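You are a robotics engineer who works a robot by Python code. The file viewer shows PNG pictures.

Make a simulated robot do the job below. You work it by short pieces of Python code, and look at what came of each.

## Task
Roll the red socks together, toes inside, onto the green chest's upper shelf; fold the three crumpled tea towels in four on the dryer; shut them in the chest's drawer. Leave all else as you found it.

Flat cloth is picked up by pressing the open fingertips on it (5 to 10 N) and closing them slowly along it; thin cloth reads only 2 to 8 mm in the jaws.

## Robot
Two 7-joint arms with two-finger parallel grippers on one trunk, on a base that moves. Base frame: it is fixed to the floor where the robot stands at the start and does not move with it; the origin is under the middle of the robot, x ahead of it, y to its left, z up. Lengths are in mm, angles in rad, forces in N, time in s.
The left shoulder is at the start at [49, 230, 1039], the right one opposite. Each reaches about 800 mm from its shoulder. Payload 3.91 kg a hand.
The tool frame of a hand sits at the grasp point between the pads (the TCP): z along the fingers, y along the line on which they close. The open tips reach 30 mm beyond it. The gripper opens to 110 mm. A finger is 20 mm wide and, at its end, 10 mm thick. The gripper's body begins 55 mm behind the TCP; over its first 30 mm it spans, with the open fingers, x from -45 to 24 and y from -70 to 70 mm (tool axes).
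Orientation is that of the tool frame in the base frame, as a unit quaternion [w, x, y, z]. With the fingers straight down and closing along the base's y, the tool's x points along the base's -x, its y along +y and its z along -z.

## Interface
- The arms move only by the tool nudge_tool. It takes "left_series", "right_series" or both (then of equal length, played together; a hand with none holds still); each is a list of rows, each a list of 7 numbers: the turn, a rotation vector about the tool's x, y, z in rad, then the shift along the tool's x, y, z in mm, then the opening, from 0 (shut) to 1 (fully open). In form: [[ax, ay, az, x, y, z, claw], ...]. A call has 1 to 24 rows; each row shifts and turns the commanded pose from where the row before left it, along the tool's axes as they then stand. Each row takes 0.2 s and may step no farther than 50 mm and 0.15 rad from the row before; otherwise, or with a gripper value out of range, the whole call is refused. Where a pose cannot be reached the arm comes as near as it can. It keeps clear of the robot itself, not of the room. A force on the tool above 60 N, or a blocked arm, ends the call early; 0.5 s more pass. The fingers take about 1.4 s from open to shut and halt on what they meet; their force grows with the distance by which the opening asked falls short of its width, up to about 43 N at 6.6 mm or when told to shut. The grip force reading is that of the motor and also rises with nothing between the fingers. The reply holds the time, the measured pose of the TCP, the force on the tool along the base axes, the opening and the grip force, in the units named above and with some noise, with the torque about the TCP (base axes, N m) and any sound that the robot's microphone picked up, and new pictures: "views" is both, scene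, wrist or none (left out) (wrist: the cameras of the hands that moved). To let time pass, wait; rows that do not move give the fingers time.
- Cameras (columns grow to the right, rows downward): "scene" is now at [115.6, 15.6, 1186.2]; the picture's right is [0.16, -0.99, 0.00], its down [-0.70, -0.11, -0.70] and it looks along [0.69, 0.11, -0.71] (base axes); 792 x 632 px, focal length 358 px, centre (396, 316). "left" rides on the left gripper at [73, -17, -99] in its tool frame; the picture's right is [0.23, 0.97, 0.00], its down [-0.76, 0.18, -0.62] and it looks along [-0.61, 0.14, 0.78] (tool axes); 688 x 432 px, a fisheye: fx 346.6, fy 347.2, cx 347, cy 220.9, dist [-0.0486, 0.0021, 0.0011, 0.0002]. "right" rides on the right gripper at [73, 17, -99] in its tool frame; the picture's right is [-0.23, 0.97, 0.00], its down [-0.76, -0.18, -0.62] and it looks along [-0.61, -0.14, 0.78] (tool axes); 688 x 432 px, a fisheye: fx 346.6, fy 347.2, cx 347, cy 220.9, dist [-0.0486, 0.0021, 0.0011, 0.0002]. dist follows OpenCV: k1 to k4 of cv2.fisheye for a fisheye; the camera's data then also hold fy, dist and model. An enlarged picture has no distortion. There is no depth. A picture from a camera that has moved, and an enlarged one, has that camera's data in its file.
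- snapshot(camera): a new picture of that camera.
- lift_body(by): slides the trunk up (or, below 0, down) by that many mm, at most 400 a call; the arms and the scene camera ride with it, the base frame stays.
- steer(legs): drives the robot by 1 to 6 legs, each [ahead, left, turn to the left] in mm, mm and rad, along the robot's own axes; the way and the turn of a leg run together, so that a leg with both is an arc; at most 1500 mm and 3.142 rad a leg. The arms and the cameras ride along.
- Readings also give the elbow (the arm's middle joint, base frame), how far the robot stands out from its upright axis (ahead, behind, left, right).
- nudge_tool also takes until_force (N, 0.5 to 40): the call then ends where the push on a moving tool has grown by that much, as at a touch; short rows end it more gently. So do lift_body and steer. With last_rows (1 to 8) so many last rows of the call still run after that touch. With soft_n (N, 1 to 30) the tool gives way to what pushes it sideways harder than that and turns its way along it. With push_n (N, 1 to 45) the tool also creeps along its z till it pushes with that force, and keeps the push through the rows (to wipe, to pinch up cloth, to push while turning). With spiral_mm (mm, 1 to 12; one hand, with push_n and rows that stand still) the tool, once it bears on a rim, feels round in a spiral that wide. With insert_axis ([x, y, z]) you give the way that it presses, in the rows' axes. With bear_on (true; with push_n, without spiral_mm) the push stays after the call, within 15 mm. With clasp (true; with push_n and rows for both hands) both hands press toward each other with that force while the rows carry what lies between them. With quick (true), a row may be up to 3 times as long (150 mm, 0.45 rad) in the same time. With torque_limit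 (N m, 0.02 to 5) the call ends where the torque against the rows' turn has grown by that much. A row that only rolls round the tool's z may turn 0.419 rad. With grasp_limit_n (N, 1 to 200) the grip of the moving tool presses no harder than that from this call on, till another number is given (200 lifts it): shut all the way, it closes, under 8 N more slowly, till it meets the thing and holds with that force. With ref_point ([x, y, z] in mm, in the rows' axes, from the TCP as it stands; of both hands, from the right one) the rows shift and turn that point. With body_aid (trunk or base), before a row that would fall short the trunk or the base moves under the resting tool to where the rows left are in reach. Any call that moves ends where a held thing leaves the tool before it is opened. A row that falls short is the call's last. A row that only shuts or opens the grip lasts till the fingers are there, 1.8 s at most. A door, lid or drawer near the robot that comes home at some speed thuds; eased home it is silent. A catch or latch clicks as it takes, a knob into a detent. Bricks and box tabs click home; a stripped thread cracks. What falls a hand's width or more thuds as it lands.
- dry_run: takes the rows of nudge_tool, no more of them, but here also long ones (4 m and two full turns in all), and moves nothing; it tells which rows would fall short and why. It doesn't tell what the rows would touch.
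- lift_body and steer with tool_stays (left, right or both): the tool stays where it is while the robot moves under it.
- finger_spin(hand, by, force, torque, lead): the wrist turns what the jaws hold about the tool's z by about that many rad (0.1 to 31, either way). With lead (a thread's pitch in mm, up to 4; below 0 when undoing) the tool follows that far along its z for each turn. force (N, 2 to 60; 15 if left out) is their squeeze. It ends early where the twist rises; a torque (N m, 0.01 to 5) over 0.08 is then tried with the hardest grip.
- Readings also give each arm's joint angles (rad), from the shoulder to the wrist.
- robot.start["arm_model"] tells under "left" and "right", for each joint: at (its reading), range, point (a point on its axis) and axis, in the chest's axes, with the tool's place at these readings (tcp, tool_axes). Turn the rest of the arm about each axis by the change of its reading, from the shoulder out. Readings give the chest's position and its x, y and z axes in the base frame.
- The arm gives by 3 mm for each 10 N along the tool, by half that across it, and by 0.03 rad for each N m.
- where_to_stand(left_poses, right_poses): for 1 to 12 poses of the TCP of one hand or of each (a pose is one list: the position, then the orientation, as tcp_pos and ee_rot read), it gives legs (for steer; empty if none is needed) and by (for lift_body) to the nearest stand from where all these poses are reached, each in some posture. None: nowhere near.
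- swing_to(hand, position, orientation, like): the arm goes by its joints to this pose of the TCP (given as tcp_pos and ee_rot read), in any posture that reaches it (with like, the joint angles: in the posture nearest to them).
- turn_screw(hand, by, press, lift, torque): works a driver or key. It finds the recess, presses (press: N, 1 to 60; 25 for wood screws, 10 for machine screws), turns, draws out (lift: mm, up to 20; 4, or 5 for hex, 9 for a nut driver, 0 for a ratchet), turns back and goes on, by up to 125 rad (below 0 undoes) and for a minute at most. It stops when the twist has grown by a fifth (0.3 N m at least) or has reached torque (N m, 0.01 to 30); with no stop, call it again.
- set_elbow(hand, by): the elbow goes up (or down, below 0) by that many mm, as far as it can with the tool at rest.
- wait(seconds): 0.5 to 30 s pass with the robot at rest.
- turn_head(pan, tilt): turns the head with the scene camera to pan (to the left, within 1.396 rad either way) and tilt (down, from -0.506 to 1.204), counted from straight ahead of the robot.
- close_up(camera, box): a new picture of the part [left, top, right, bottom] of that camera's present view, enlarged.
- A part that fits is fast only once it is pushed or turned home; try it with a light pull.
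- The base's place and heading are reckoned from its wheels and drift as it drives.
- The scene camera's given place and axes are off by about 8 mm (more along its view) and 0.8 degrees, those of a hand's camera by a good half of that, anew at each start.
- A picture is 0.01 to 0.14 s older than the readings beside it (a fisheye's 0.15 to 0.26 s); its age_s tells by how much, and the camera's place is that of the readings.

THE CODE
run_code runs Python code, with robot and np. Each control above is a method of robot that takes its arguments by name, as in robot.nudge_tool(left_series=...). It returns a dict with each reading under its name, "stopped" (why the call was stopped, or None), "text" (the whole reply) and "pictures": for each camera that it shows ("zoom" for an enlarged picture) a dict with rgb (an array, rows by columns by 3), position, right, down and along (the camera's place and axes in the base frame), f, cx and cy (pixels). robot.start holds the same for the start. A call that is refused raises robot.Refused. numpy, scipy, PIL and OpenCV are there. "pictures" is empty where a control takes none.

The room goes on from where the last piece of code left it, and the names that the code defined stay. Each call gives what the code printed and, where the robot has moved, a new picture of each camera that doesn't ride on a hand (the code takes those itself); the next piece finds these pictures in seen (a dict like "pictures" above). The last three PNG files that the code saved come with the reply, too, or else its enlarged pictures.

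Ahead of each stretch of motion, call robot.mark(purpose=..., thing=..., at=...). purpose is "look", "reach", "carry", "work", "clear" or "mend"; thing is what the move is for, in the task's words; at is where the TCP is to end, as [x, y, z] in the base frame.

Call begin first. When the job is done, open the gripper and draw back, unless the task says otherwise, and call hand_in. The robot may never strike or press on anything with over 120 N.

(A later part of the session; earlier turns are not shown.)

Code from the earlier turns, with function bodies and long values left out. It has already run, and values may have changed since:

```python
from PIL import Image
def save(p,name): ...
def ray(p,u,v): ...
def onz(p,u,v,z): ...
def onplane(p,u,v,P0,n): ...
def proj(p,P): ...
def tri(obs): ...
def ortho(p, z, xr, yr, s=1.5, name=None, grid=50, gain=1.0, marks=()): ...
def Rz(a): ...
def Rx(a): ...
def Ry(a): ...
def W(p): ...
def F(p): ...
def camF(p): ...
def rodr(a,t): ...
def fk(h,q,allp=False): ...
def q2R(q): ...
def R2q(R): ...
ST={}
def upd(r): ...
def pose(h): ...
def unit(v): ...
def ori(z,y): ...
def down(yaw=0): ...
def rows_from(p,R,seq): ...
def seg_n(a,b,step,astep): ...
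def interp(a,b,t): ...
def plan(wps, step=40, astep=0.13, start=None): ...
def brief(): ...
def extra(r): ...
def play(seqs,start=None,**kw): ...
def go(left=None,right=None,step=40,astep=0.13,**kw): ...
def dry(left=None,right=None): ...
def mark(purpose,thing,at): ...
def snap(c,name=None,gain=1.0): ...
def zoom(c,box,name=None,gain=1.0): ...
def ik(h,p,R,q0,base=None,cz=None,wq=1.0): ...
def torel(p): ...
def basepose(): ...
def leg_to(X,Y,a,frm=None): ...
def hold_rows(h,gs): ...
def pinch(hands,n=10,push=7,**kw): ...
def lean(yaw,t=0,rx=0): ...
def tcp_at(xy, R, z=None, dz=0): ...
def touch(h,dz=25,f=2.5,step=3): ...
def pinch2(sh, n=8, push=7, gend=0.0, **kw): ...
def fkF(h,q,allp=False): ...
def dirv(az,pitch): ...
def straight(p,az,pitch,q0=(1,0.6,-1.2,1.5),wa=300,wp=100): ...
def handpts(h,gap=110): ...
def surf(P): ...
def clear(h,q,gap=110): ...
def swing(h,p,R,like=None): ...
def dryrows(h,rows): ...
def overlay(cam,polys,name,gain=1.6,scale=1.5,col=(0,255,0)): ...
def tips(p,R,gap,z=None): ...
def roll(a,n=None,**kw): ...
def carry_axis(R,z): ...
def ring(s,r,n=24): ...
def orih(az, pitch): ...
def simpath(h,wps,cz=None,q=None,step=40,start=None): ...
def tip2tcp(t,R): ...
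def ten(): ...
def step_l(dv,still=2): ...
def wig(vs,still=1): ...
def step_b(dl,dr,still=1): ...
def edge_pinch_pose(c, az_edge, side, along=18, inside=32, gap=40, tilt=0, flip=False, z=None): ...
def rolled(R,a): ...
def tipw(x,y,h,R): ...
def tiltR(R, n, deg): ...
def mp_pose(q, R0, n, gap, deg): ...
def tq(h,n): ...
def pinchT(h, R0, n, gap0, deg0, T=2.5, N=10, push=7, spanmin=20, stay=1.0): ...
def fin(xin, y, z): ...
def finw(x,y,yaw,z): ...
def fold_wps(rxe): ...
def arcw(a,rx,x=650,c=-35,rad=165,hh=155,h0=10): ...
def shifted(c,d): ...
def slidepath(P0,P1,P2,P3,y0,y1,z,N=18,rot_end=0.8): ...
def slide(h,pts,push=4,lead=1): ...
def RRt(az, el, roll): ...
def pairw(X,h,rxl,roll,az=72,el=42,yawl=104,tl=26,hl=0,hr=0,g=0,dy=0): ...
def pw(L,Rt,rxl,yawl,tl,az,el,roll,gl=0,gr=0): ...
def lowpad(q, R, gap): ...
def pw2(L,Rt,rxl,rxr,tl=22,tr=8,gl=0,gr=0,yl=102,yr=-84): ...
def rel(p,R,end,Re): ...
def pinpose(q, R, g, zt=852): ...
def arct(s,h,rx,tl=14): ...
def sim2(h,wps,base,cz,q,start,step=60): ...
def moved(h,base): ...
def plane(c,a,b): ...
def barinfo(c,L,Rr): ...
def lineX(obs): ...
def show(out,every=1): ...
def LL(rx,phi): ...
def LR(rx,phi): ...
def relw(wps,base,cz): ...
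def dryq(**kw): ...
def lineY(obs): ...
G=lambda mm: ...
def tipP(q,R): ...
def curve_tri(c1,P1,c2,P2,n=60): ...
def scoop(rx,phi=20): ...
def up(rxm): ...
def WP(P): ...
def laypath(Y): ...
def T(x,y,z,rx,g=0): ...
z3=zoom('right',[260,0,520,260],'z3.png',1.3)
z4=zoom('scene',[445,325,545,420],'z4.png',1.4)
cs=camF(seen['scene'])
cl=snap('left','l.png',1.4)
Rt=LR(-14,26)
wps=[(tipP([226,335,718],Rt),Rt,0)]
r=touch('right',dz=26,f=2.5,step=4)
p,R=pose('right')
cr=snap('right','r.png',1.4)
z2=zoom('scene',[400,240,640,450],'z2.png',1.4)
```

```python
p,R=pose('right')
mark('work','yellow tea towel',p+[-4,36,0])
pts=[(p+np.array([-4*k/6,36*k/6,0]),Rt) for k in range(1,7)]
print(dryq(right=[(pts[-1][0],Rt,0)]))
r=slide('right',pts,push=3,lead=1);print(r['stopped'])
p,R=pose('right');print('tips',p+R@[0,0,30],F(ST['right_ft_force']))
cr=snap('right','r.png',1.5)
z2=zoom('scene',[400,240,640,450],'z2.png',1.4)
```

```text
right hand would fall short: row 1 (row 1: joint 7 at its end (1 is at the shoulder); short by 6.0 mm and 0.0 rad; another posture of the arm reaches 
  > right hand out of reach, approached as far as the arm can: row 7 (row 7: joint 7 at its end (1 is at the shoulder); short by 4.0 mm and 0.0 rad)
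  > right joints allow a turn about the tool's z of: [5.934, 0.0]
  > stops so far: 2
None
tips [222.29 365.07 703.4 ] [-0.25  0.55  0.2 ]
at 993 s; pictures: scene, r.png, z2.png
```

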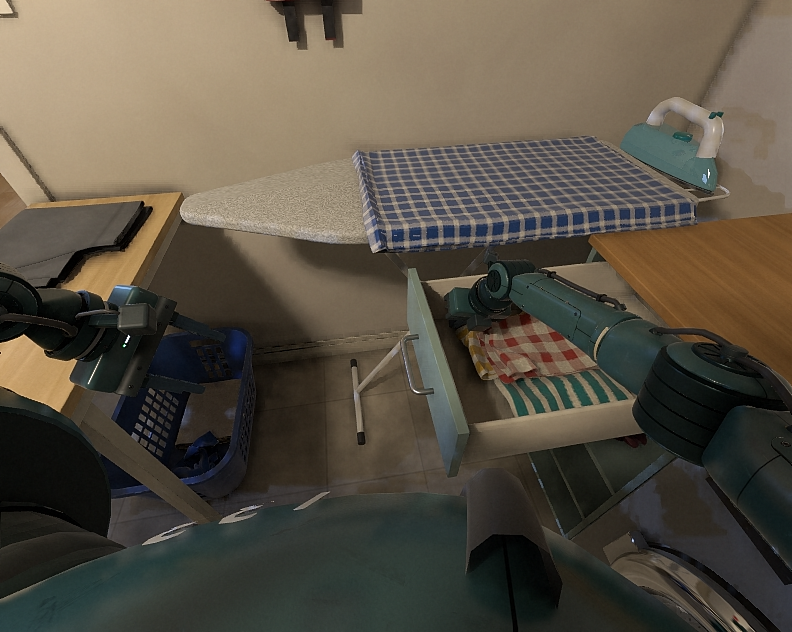

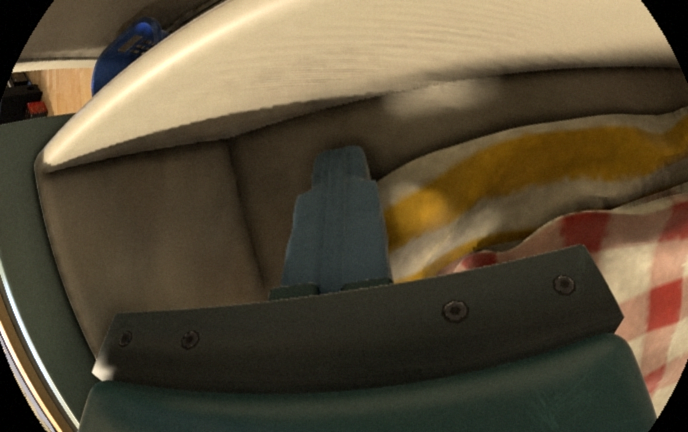

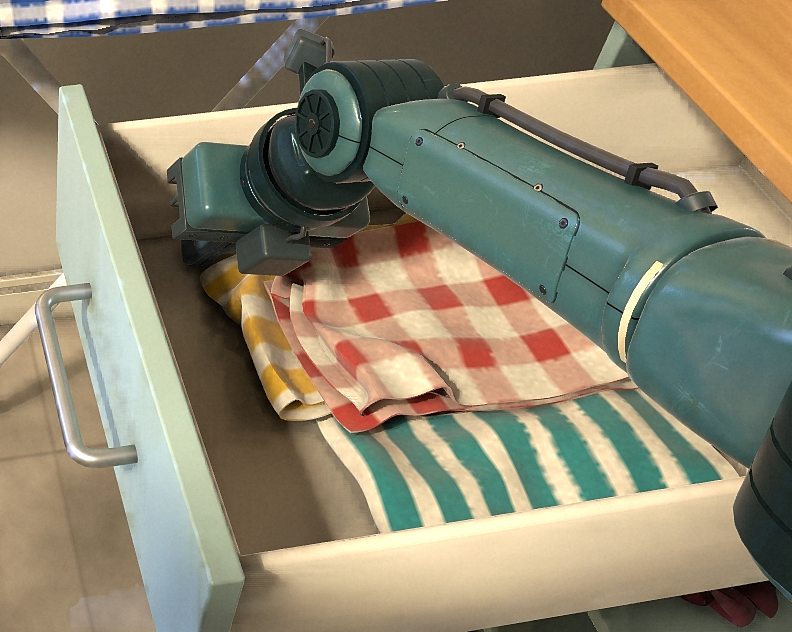

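```python
mark('clear','yellow tea towel',tipP([185,265,885],LR(12,22)))
wps=[(tipP([225,357,730],Rt),Rt,0),(tipP([226,320,830],LR(-8,25)),LR(-8,25),G(12)),(tipP([185,265,885],LR(12,22)),LR(12,22),G(34))]
r=dry(right=wps)
if r['text'].startswith('every'):
    go(right=wps,step=26,astep=0.1)
    brief()
    cr=snap('right','r.png',1.4)
    z2=zoom('scene',[440,280,640,440],'z2.png',1.4)
```

```text
every row is in reach
  > right joints allow a turn about the tool's z of: [5.934, -0.698]
  > stops so far: 2
left p [-192.42  189.01  894.7 ] z [0.47, 0.27, -0.84] y [-0.38, -0.79, -0.47] F [ 0.03 -0.1   0.1 ] gap 60.0 gf 0.0 q [-0.57, 0.79, 0.78, 2.43, -1.81, 1.51, -1.35]
right p [181.47 254.9  912.2 ] z [0.19, 0.38, -0.91] y [0.98, 0.01, 0.2] F [-0.77 -0.21  0.5 ] gap 34.2 gf 0.1 q [1.68, 0.09, -1.76, 1.46, 1.26, -1.32, -2.21]
t 996.2 base [ -10.53 -233.7 ] 1.112 chest z 1104.0 stopped None
at 996 s; pictures: scene, r.png, z2.png
```

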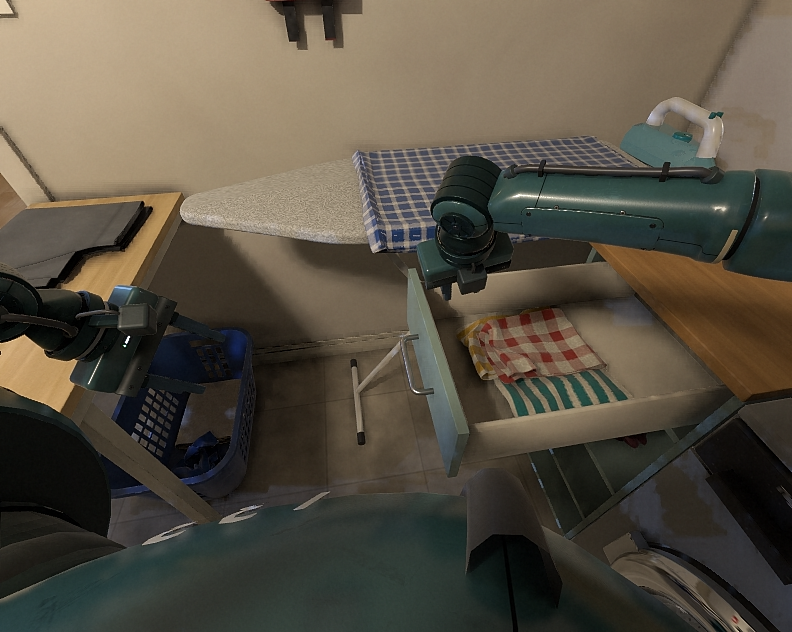

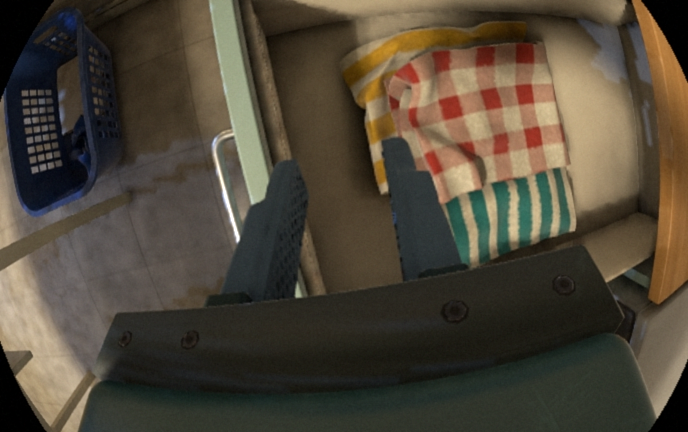

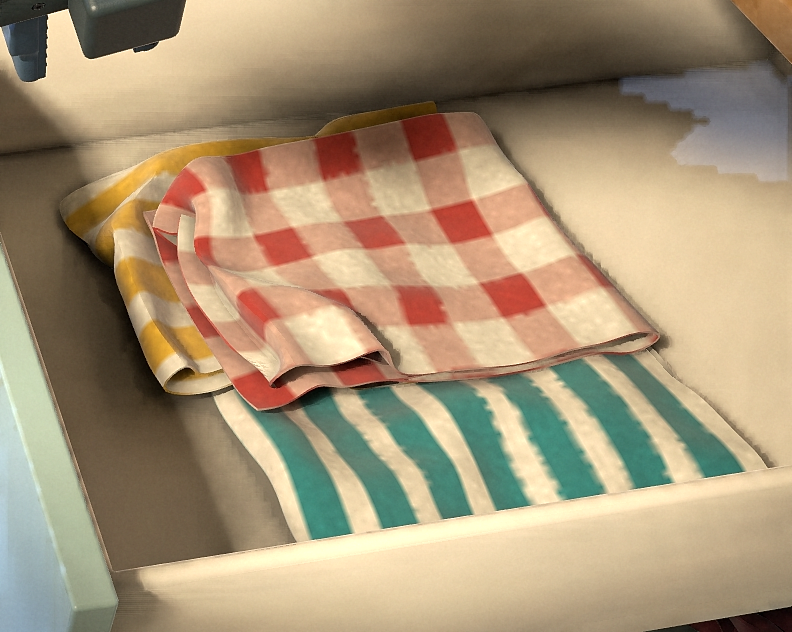

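```python
z4=zoom('scene',[380,260,500,480],'z4.png',1.3)
z3=zoom('right',[170,90,330,270],'z3.png',1.3)
print(z4['rgb'].shape,z3['rgb'].shape)
cs=snap('scene')
print(lineY([(cr,218,165),(cr,236,235),(cs,404,352),(cs,411,385)]))
print(tri([(cr,230,133),(cs,416,337)]))
```

```text
(632, 792, 3) (688, 688, 3)
(array([ 95.25, 751.31]), array([-0.49,  0.49, -0.33,  0.34]))
(array([118.15, 300.2 , 753.82]), [5.982448300932414, 5.982448300932419])
at 996 s; pictures: z4.png, z3.png
```

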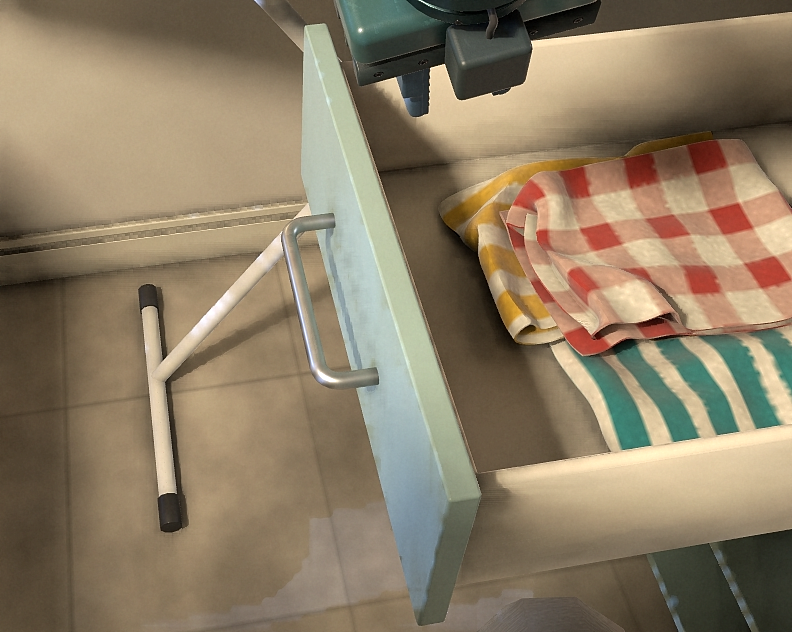

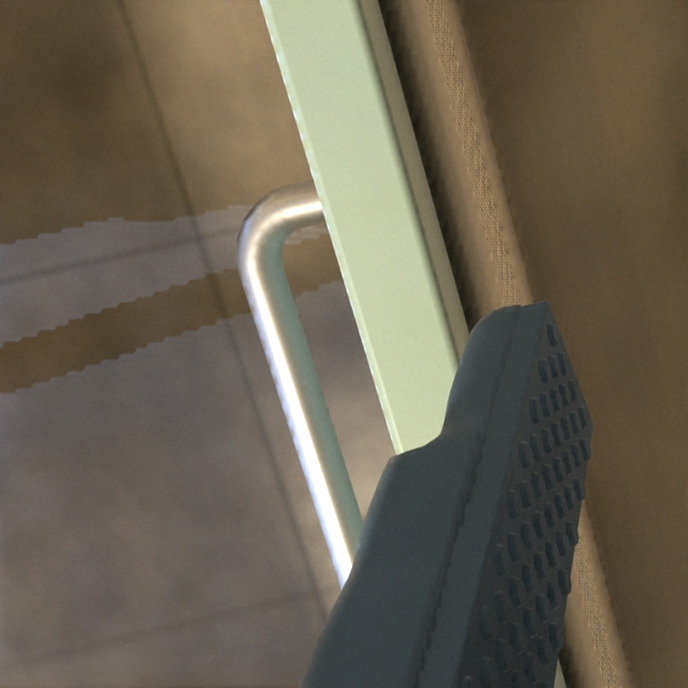

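```python
def TT(x,y,z,rx,phi,g=0):
    R_=LR(rx,phi);return (tipP([x,y,z],R_),R_,g)
app=[TT(112,250,868,24,26,G(14)),TT(96,241,812,38,30),TT(108,240,790,42,30)]
push=[TT(135,240,790,42,30),TT(300,238,790,48,26),TT(478,236,790,52,22)]
r=dry(right=app+push+[TT(520,236,790,52,22)])
for w in (push[0],TT(508,236,790,52,22)):
    H=handpts('right',0)@w[1].T+w[0];print(np.round(H[np.argsort(-H[:,0])[:5]]).tolist())
if r['text'].startswith('every'):
    mark('reach',"chest's drawer",app[-1][0])
    go(right=app,step=24,astep=0.1)
    mark('work',"chest's drawer",TT(506,236,790,52,22)[0])
    go(right=push[:1],step=7)
    print(F(ST['right_ft_force']))
    go(right=push[1:],step=18)
    brief()
    cr=snap('right','r.png',1.4)
```

```text
every row is in reach
[[154.0, 159.0, 876.0], [146.0, 231.0, 793.0], [139.0, 249.0, 800.0], [131.0, 218.0, 902.0], [131.0, 231.0, 780.0]]
[[517.0, 227.0, 796.0], [511.0, 245.0, 800.0], [505.0, 227.0, 780.0], [504.0, 162.0, 885.0], [499.0, 245.0, 784.0]]
  > right joints allow a turn about the tool's z of: [4.887, -1.047]
  > stops so far: 2
  > right joints allow a turn about the tool's z of: [5.236, -1.047]
  > stops so far: 2
[-4.19 -0.6   0.2 ]
  > right joints allow a turn about the tool's z of: [6.283, -0.873]
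  > stops so far: 2
left p [-192.4   188.91  894.8 ] z [0.47, 0.27, -0.84] y [-0.38, -0.79, -0.47] F [0.  0.  0.1] gap 60.0 gf 0.1 q [-0.57, 0.79, 0.78, 2.43, -1.81, 1.51, -1.35]
right p [455.7  223.35 807.4 ] z [0.73, 0.38, -0.57] y [0.62, 0.01, 0.79] F [-3.9   1.03  0.1 ] gap 0.0 gf 31.7 q [1.55, 0.36, -2.17, 1.4, 0.65, -1.3, -2.31]
t 1004.1 base [ -10.53 -233.7 ] 1.112 chest z 1103.5 stopped None
at 1004 s; pictures: scene, r.png
```

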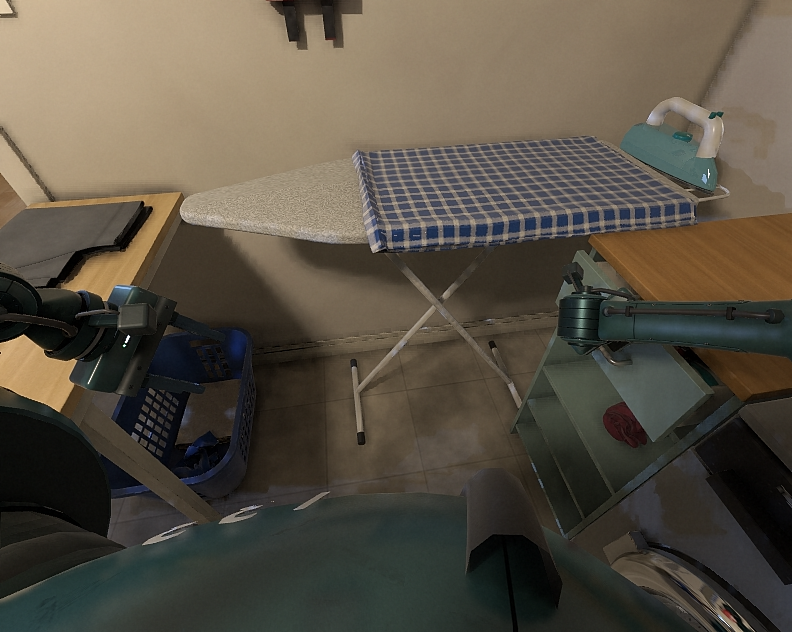

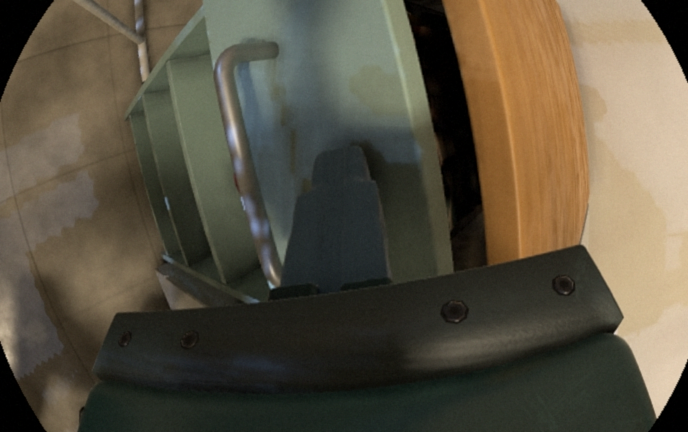

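```python
r=go(right=[TT(524,236,790,52,22)],step=3.5,until_force=7)
print(r['text'][:900])
p,R=pose('right');print('tips',p+R@[0,0,30],F(ST['right_ft_force']))
cr=snap('right','r.png',1.4)
z2=zoom('scene',[500,220,790,460],'z2.png',1.6)
```

```text
> right joints allow a turn about the tool's z of: [6.283, -0.873]
  > heard: thud
  > stops so far: 2
  > stopped in row 13 (right hand): the force on the tool changed by as much as was asked; the commanded pose now lies on the row's line, as far along as the tool got
STOPPED stopped in row 13 (right hand): the force on the tool changed by as much as was asked; the commanded pose now lies on the row's line, as far along as the tool got
clock: 1007.1
left_tcp_pos: [-136.9, 232.5, 894.6]
left_ee_rot: [-0.172, 0.885, -0.37, 0.226]
left_ft_force: [0.2, 0.0, 0.0]
left_torque: [0.02, 0.03, -0.01]
left_finger_gap: 60.0
left_grip_force: 0.0
left_joint angles: [-0.574, 0.787, 0.778, 2.431, -1.806, 1.513, -1.353]
left_elbow: [-448.0, 39.0, 920.9]
right_tcp_pos: [531.1, 89.2, 807.4]
right_ee_rot: [0.238, 0.651, 0.6, 0.399]
right_ft_force: [-3.2, 0.0, 0.4]
right_torque: [0.05, -0.11, 0.04]
right_finger_gap: 0.0
right_grip_force: 32.1
right_joint angles: [1.543, 0.4, -2.176, 1.349, 0.637, -1.236, -2.34]
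right_elbow: [406.9, -190.1, 1084.0]
right joints allow a turn about the tool's z of: [6.283, -0.873]
trunk travel left (down, up): [-324.0, 179.0]
robot x, y, heading: [-70.6, -223.0, 0.85]
stands out: [660.0, 300.0, 530.0, 410.0]
chest position: [-69.5, -225.4, 1103.5]
chest axes: [[0.6605, 0.7509, 0.0], [-0.7509, 0.6605, -0.0002]
tips [511.9  234.87 790.36] [-3.09 -0.83  0.4 ]
at 1007 s; pictures: scene, r.png, z2.png
```

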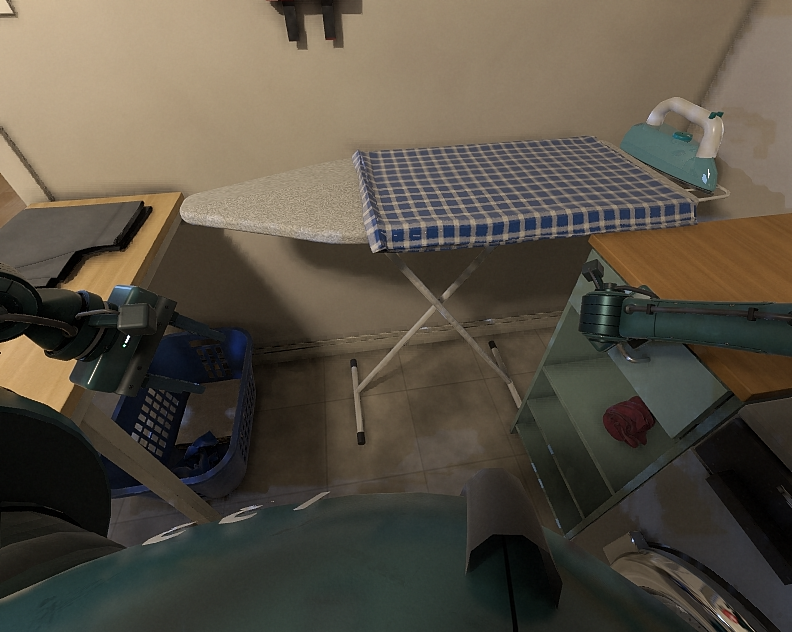

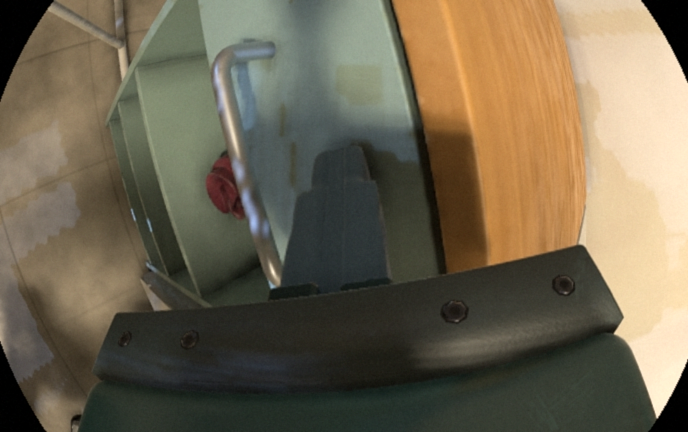

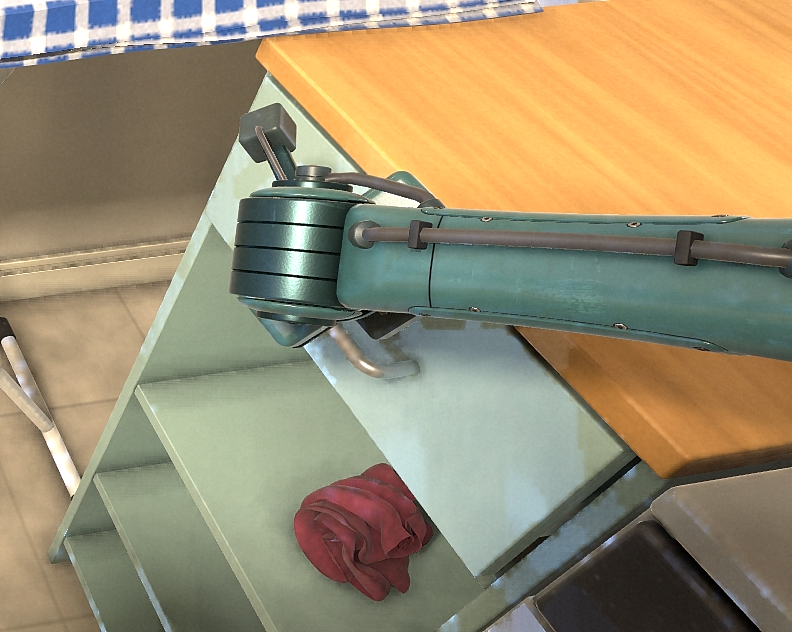

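```python
wps=[TT(488,226,806,52,22),TT(440,190,850,48,22,G(30)),TT(365,80,930,36,20,G(70))]
mark('clear',"chest's drawer",wps[-1][0])
r=dry(right=wps)
if r['text'].startswith('every'):
    go(right=wps,step=28)
    brief()
    cr=snap('right','r.png',1.4)
    z2=zoom('scene',[560,330,790,510],'z2.png',1.7)
```

```text
every row is in reach
  > right joints allow a turn about the tool's z of: [5.411, -1.047]
  > stops so far: 2
left p [-192.45  189.11  894.6 ] z [0.47, 0.27, -0.84] y [-0.38, -0.79, -0.47] F [ 0.12 -0.07  0.  ] gap 60.0 gf 0.0 q [-0.57, 0.79, 0.78, 2.43, -1.81, 1.51, -1.35]
right p [348.4   69.82 953.1 ] z [0.55, 0.34, -0.76] y [0.81, -0.0, 0.59] F [-1.44 -0.8   0.3 ] gap 69.9 gf 0.1 q [1.88, 0.67, -1.92, 2.25, 1.06, -1.68, -2.14]
t 1009.8 base [ -10.53 -233.7 ] 1.112 chest z 1103.5 stopped None
at 1010 s; pictures: scene, r.png, z2.png
```

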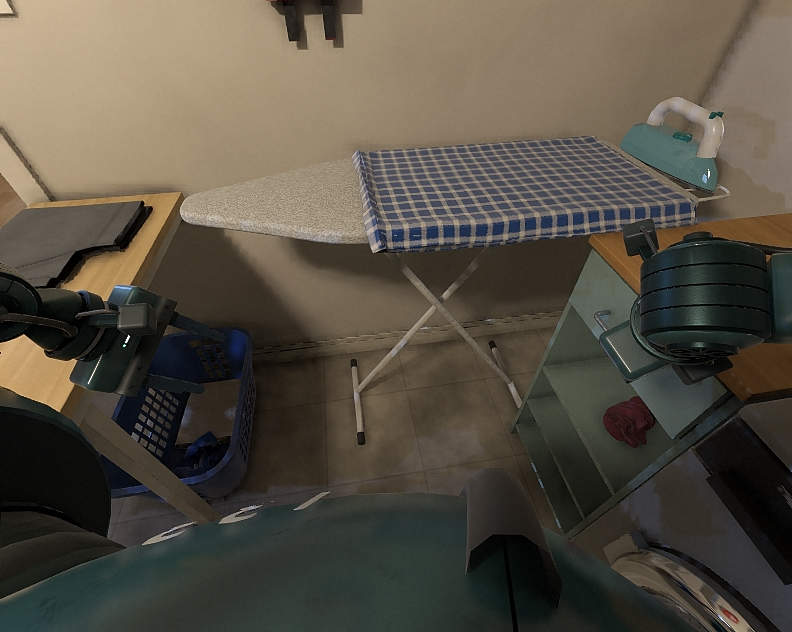

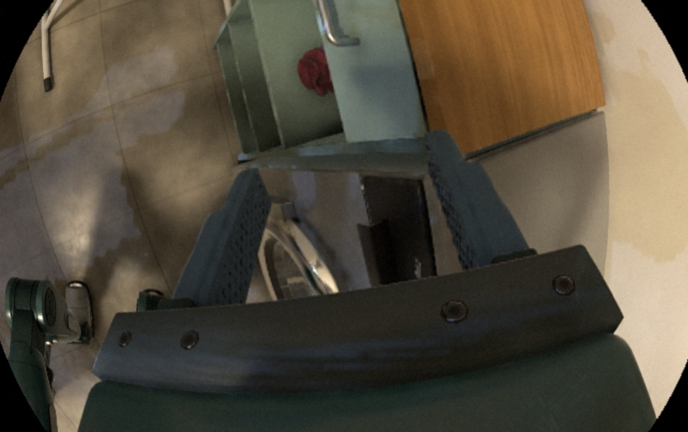

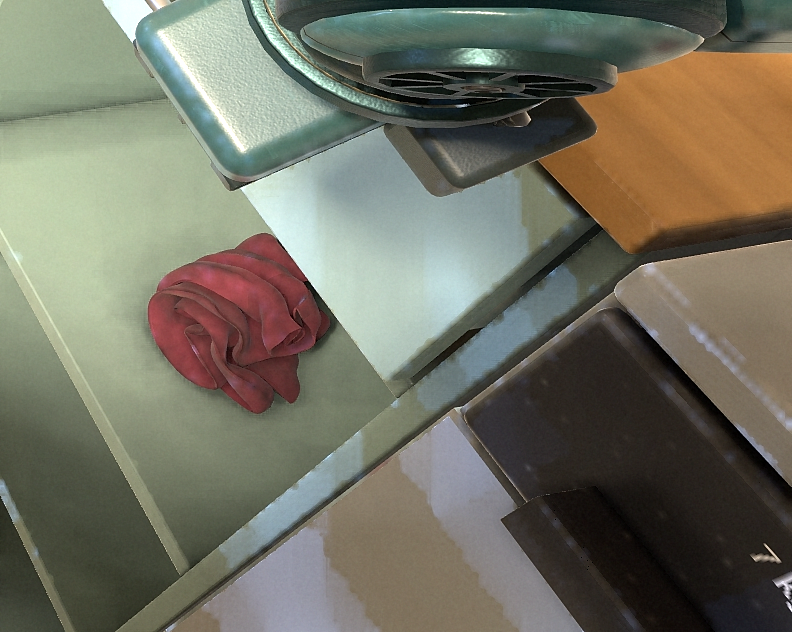

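```python
z3=zoom('right',[290,0,490,200],'z3.png',1.5)
z4=zoom('scene',[560,215,680,345],'z4.png',1.7)
st=camF(robot.start['pictures']['scene'])
P=proj(st,np.array([[520,230,750.]]))[0];print(P)
u,v=int(P[0]),int(P[1])
im=Image.fromarray(np.clip(st['rgb']*1.5,0,255).astype(np.uint8));im.save('st.png')
```

```text
[395.49 307.86]
at 1010 s; pictures: z3.png, z4.png, st.png
```

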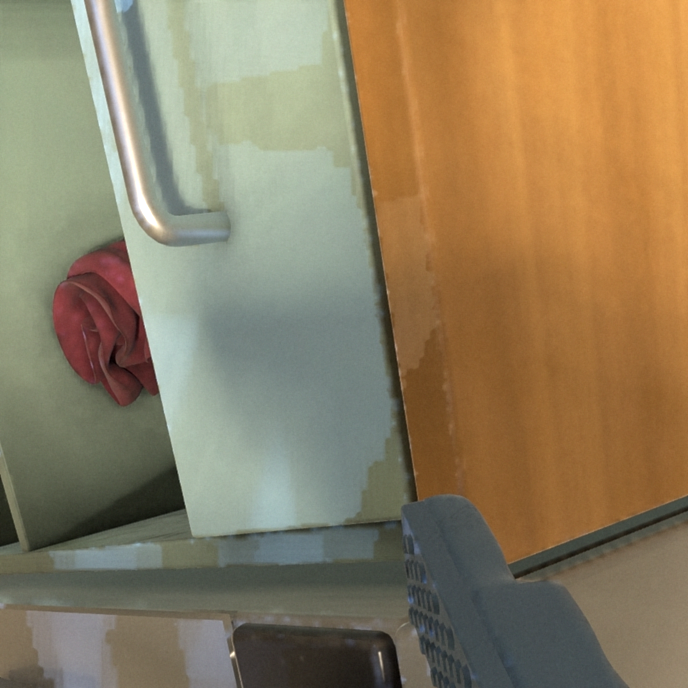

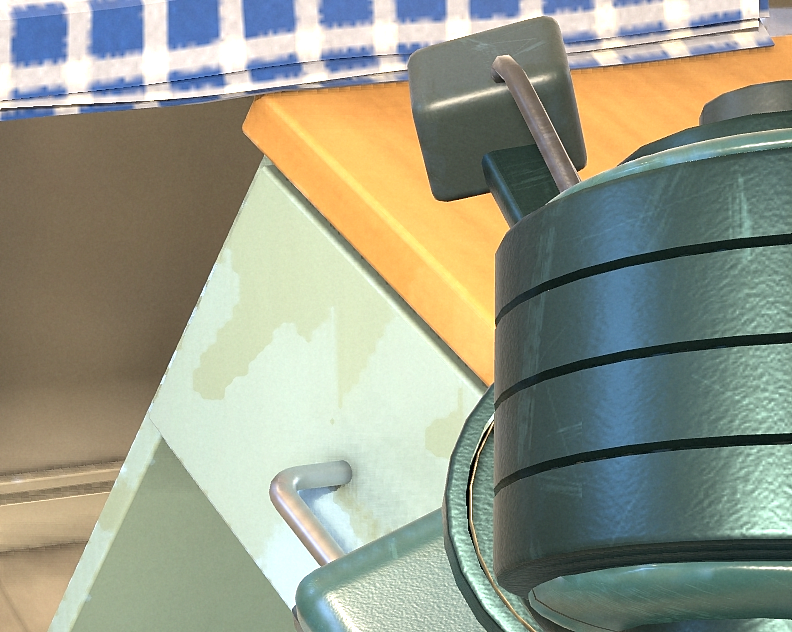

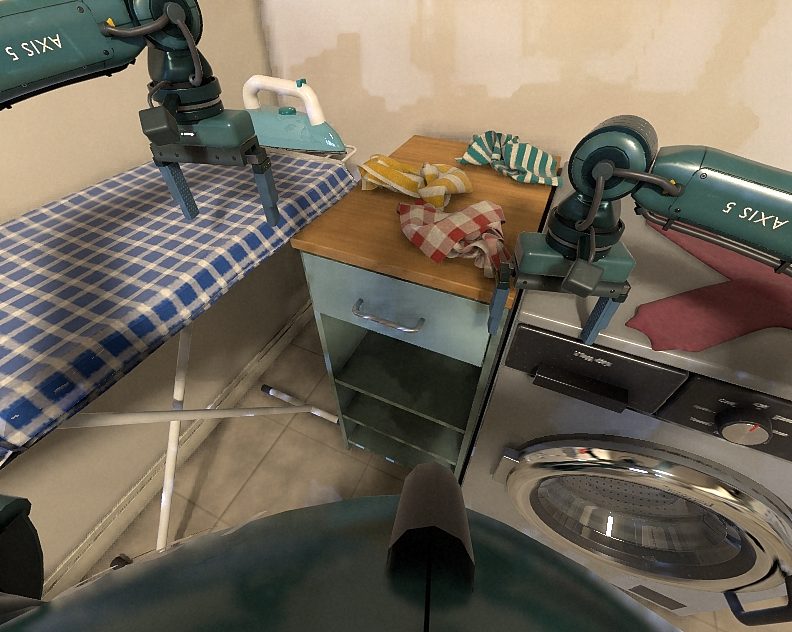

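```python
print('face lower corner',tri([(z3,192,537),(z2,393,397)]))
print('shelf/side front',tri([(z3,22,551),(z2,181,574)]))
print('top lower front edge',lineY([(z3,346,10),(z3,380,250),(z3,415,490),(z2,541,163),(z2,625,250),(z4,245,132),(z4,485,383)]))
print('face top edge',lineY([(z3,336,10),(z3,370,250),(z2,528,165),(z2,590,217),(z4,268,170),(z4,478,395)]))
# start picture: the same features
Image.fromarray(np.clip(st['rgb'][225:385,280:520]*1.6,0,255).astype(np.uint8)).resize((1200,800),Image.BICUBIC).save('st.png')
```

```text
face lower corner (array([519.83,  65.86, 671.14]), [0.7310310578457611, 0.73103105784571])
shelf/side front (array([522.65,  64.03, 423.17]), [1.289177680741488, 1.289177680741465])
top lower front edge (array([533.95, 809.51]), array([ 0.13,  0.08, -0.34, -1.07, -1.54,  1.96,  0.78]))
face top edge (array([530.37, 808.36]), array([-0.26, -0.09, -0.17, -3.74,  2.26,  1.99]))
at 1010 s; pictures: st.png
```

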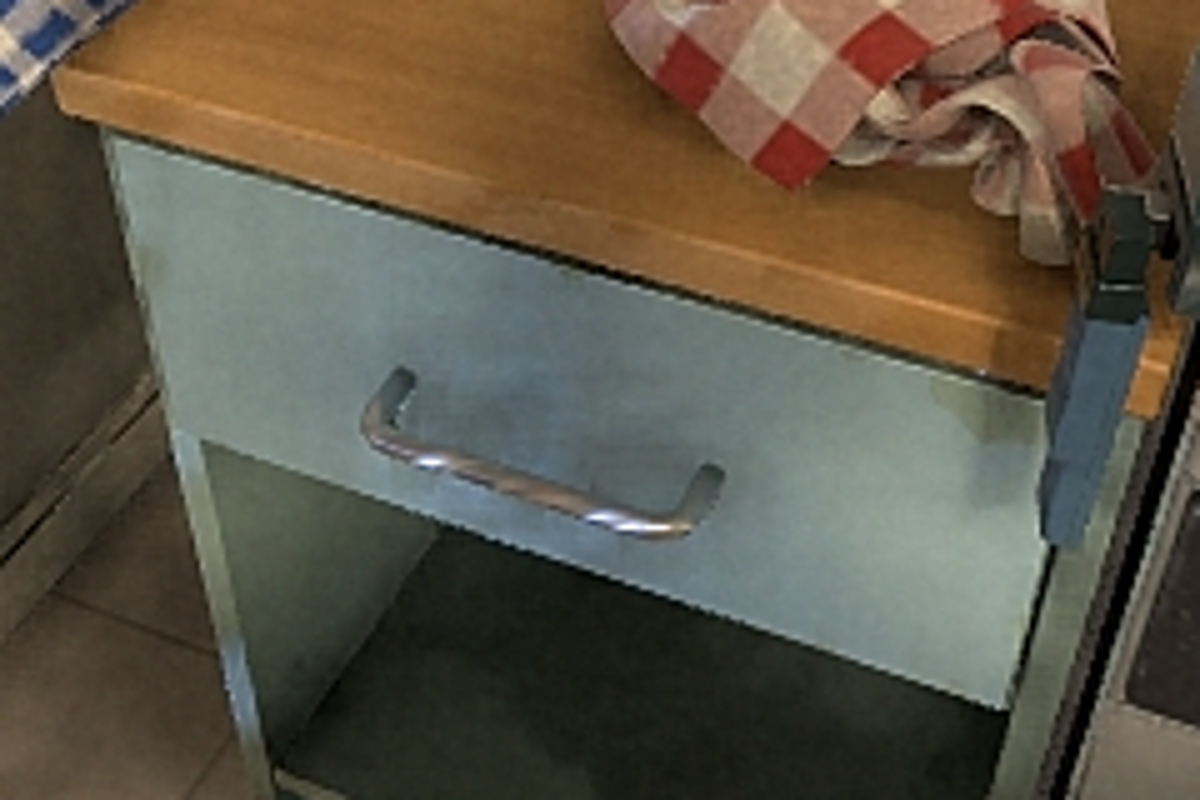

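Request:
hand_in()

```text
Handed in.
```

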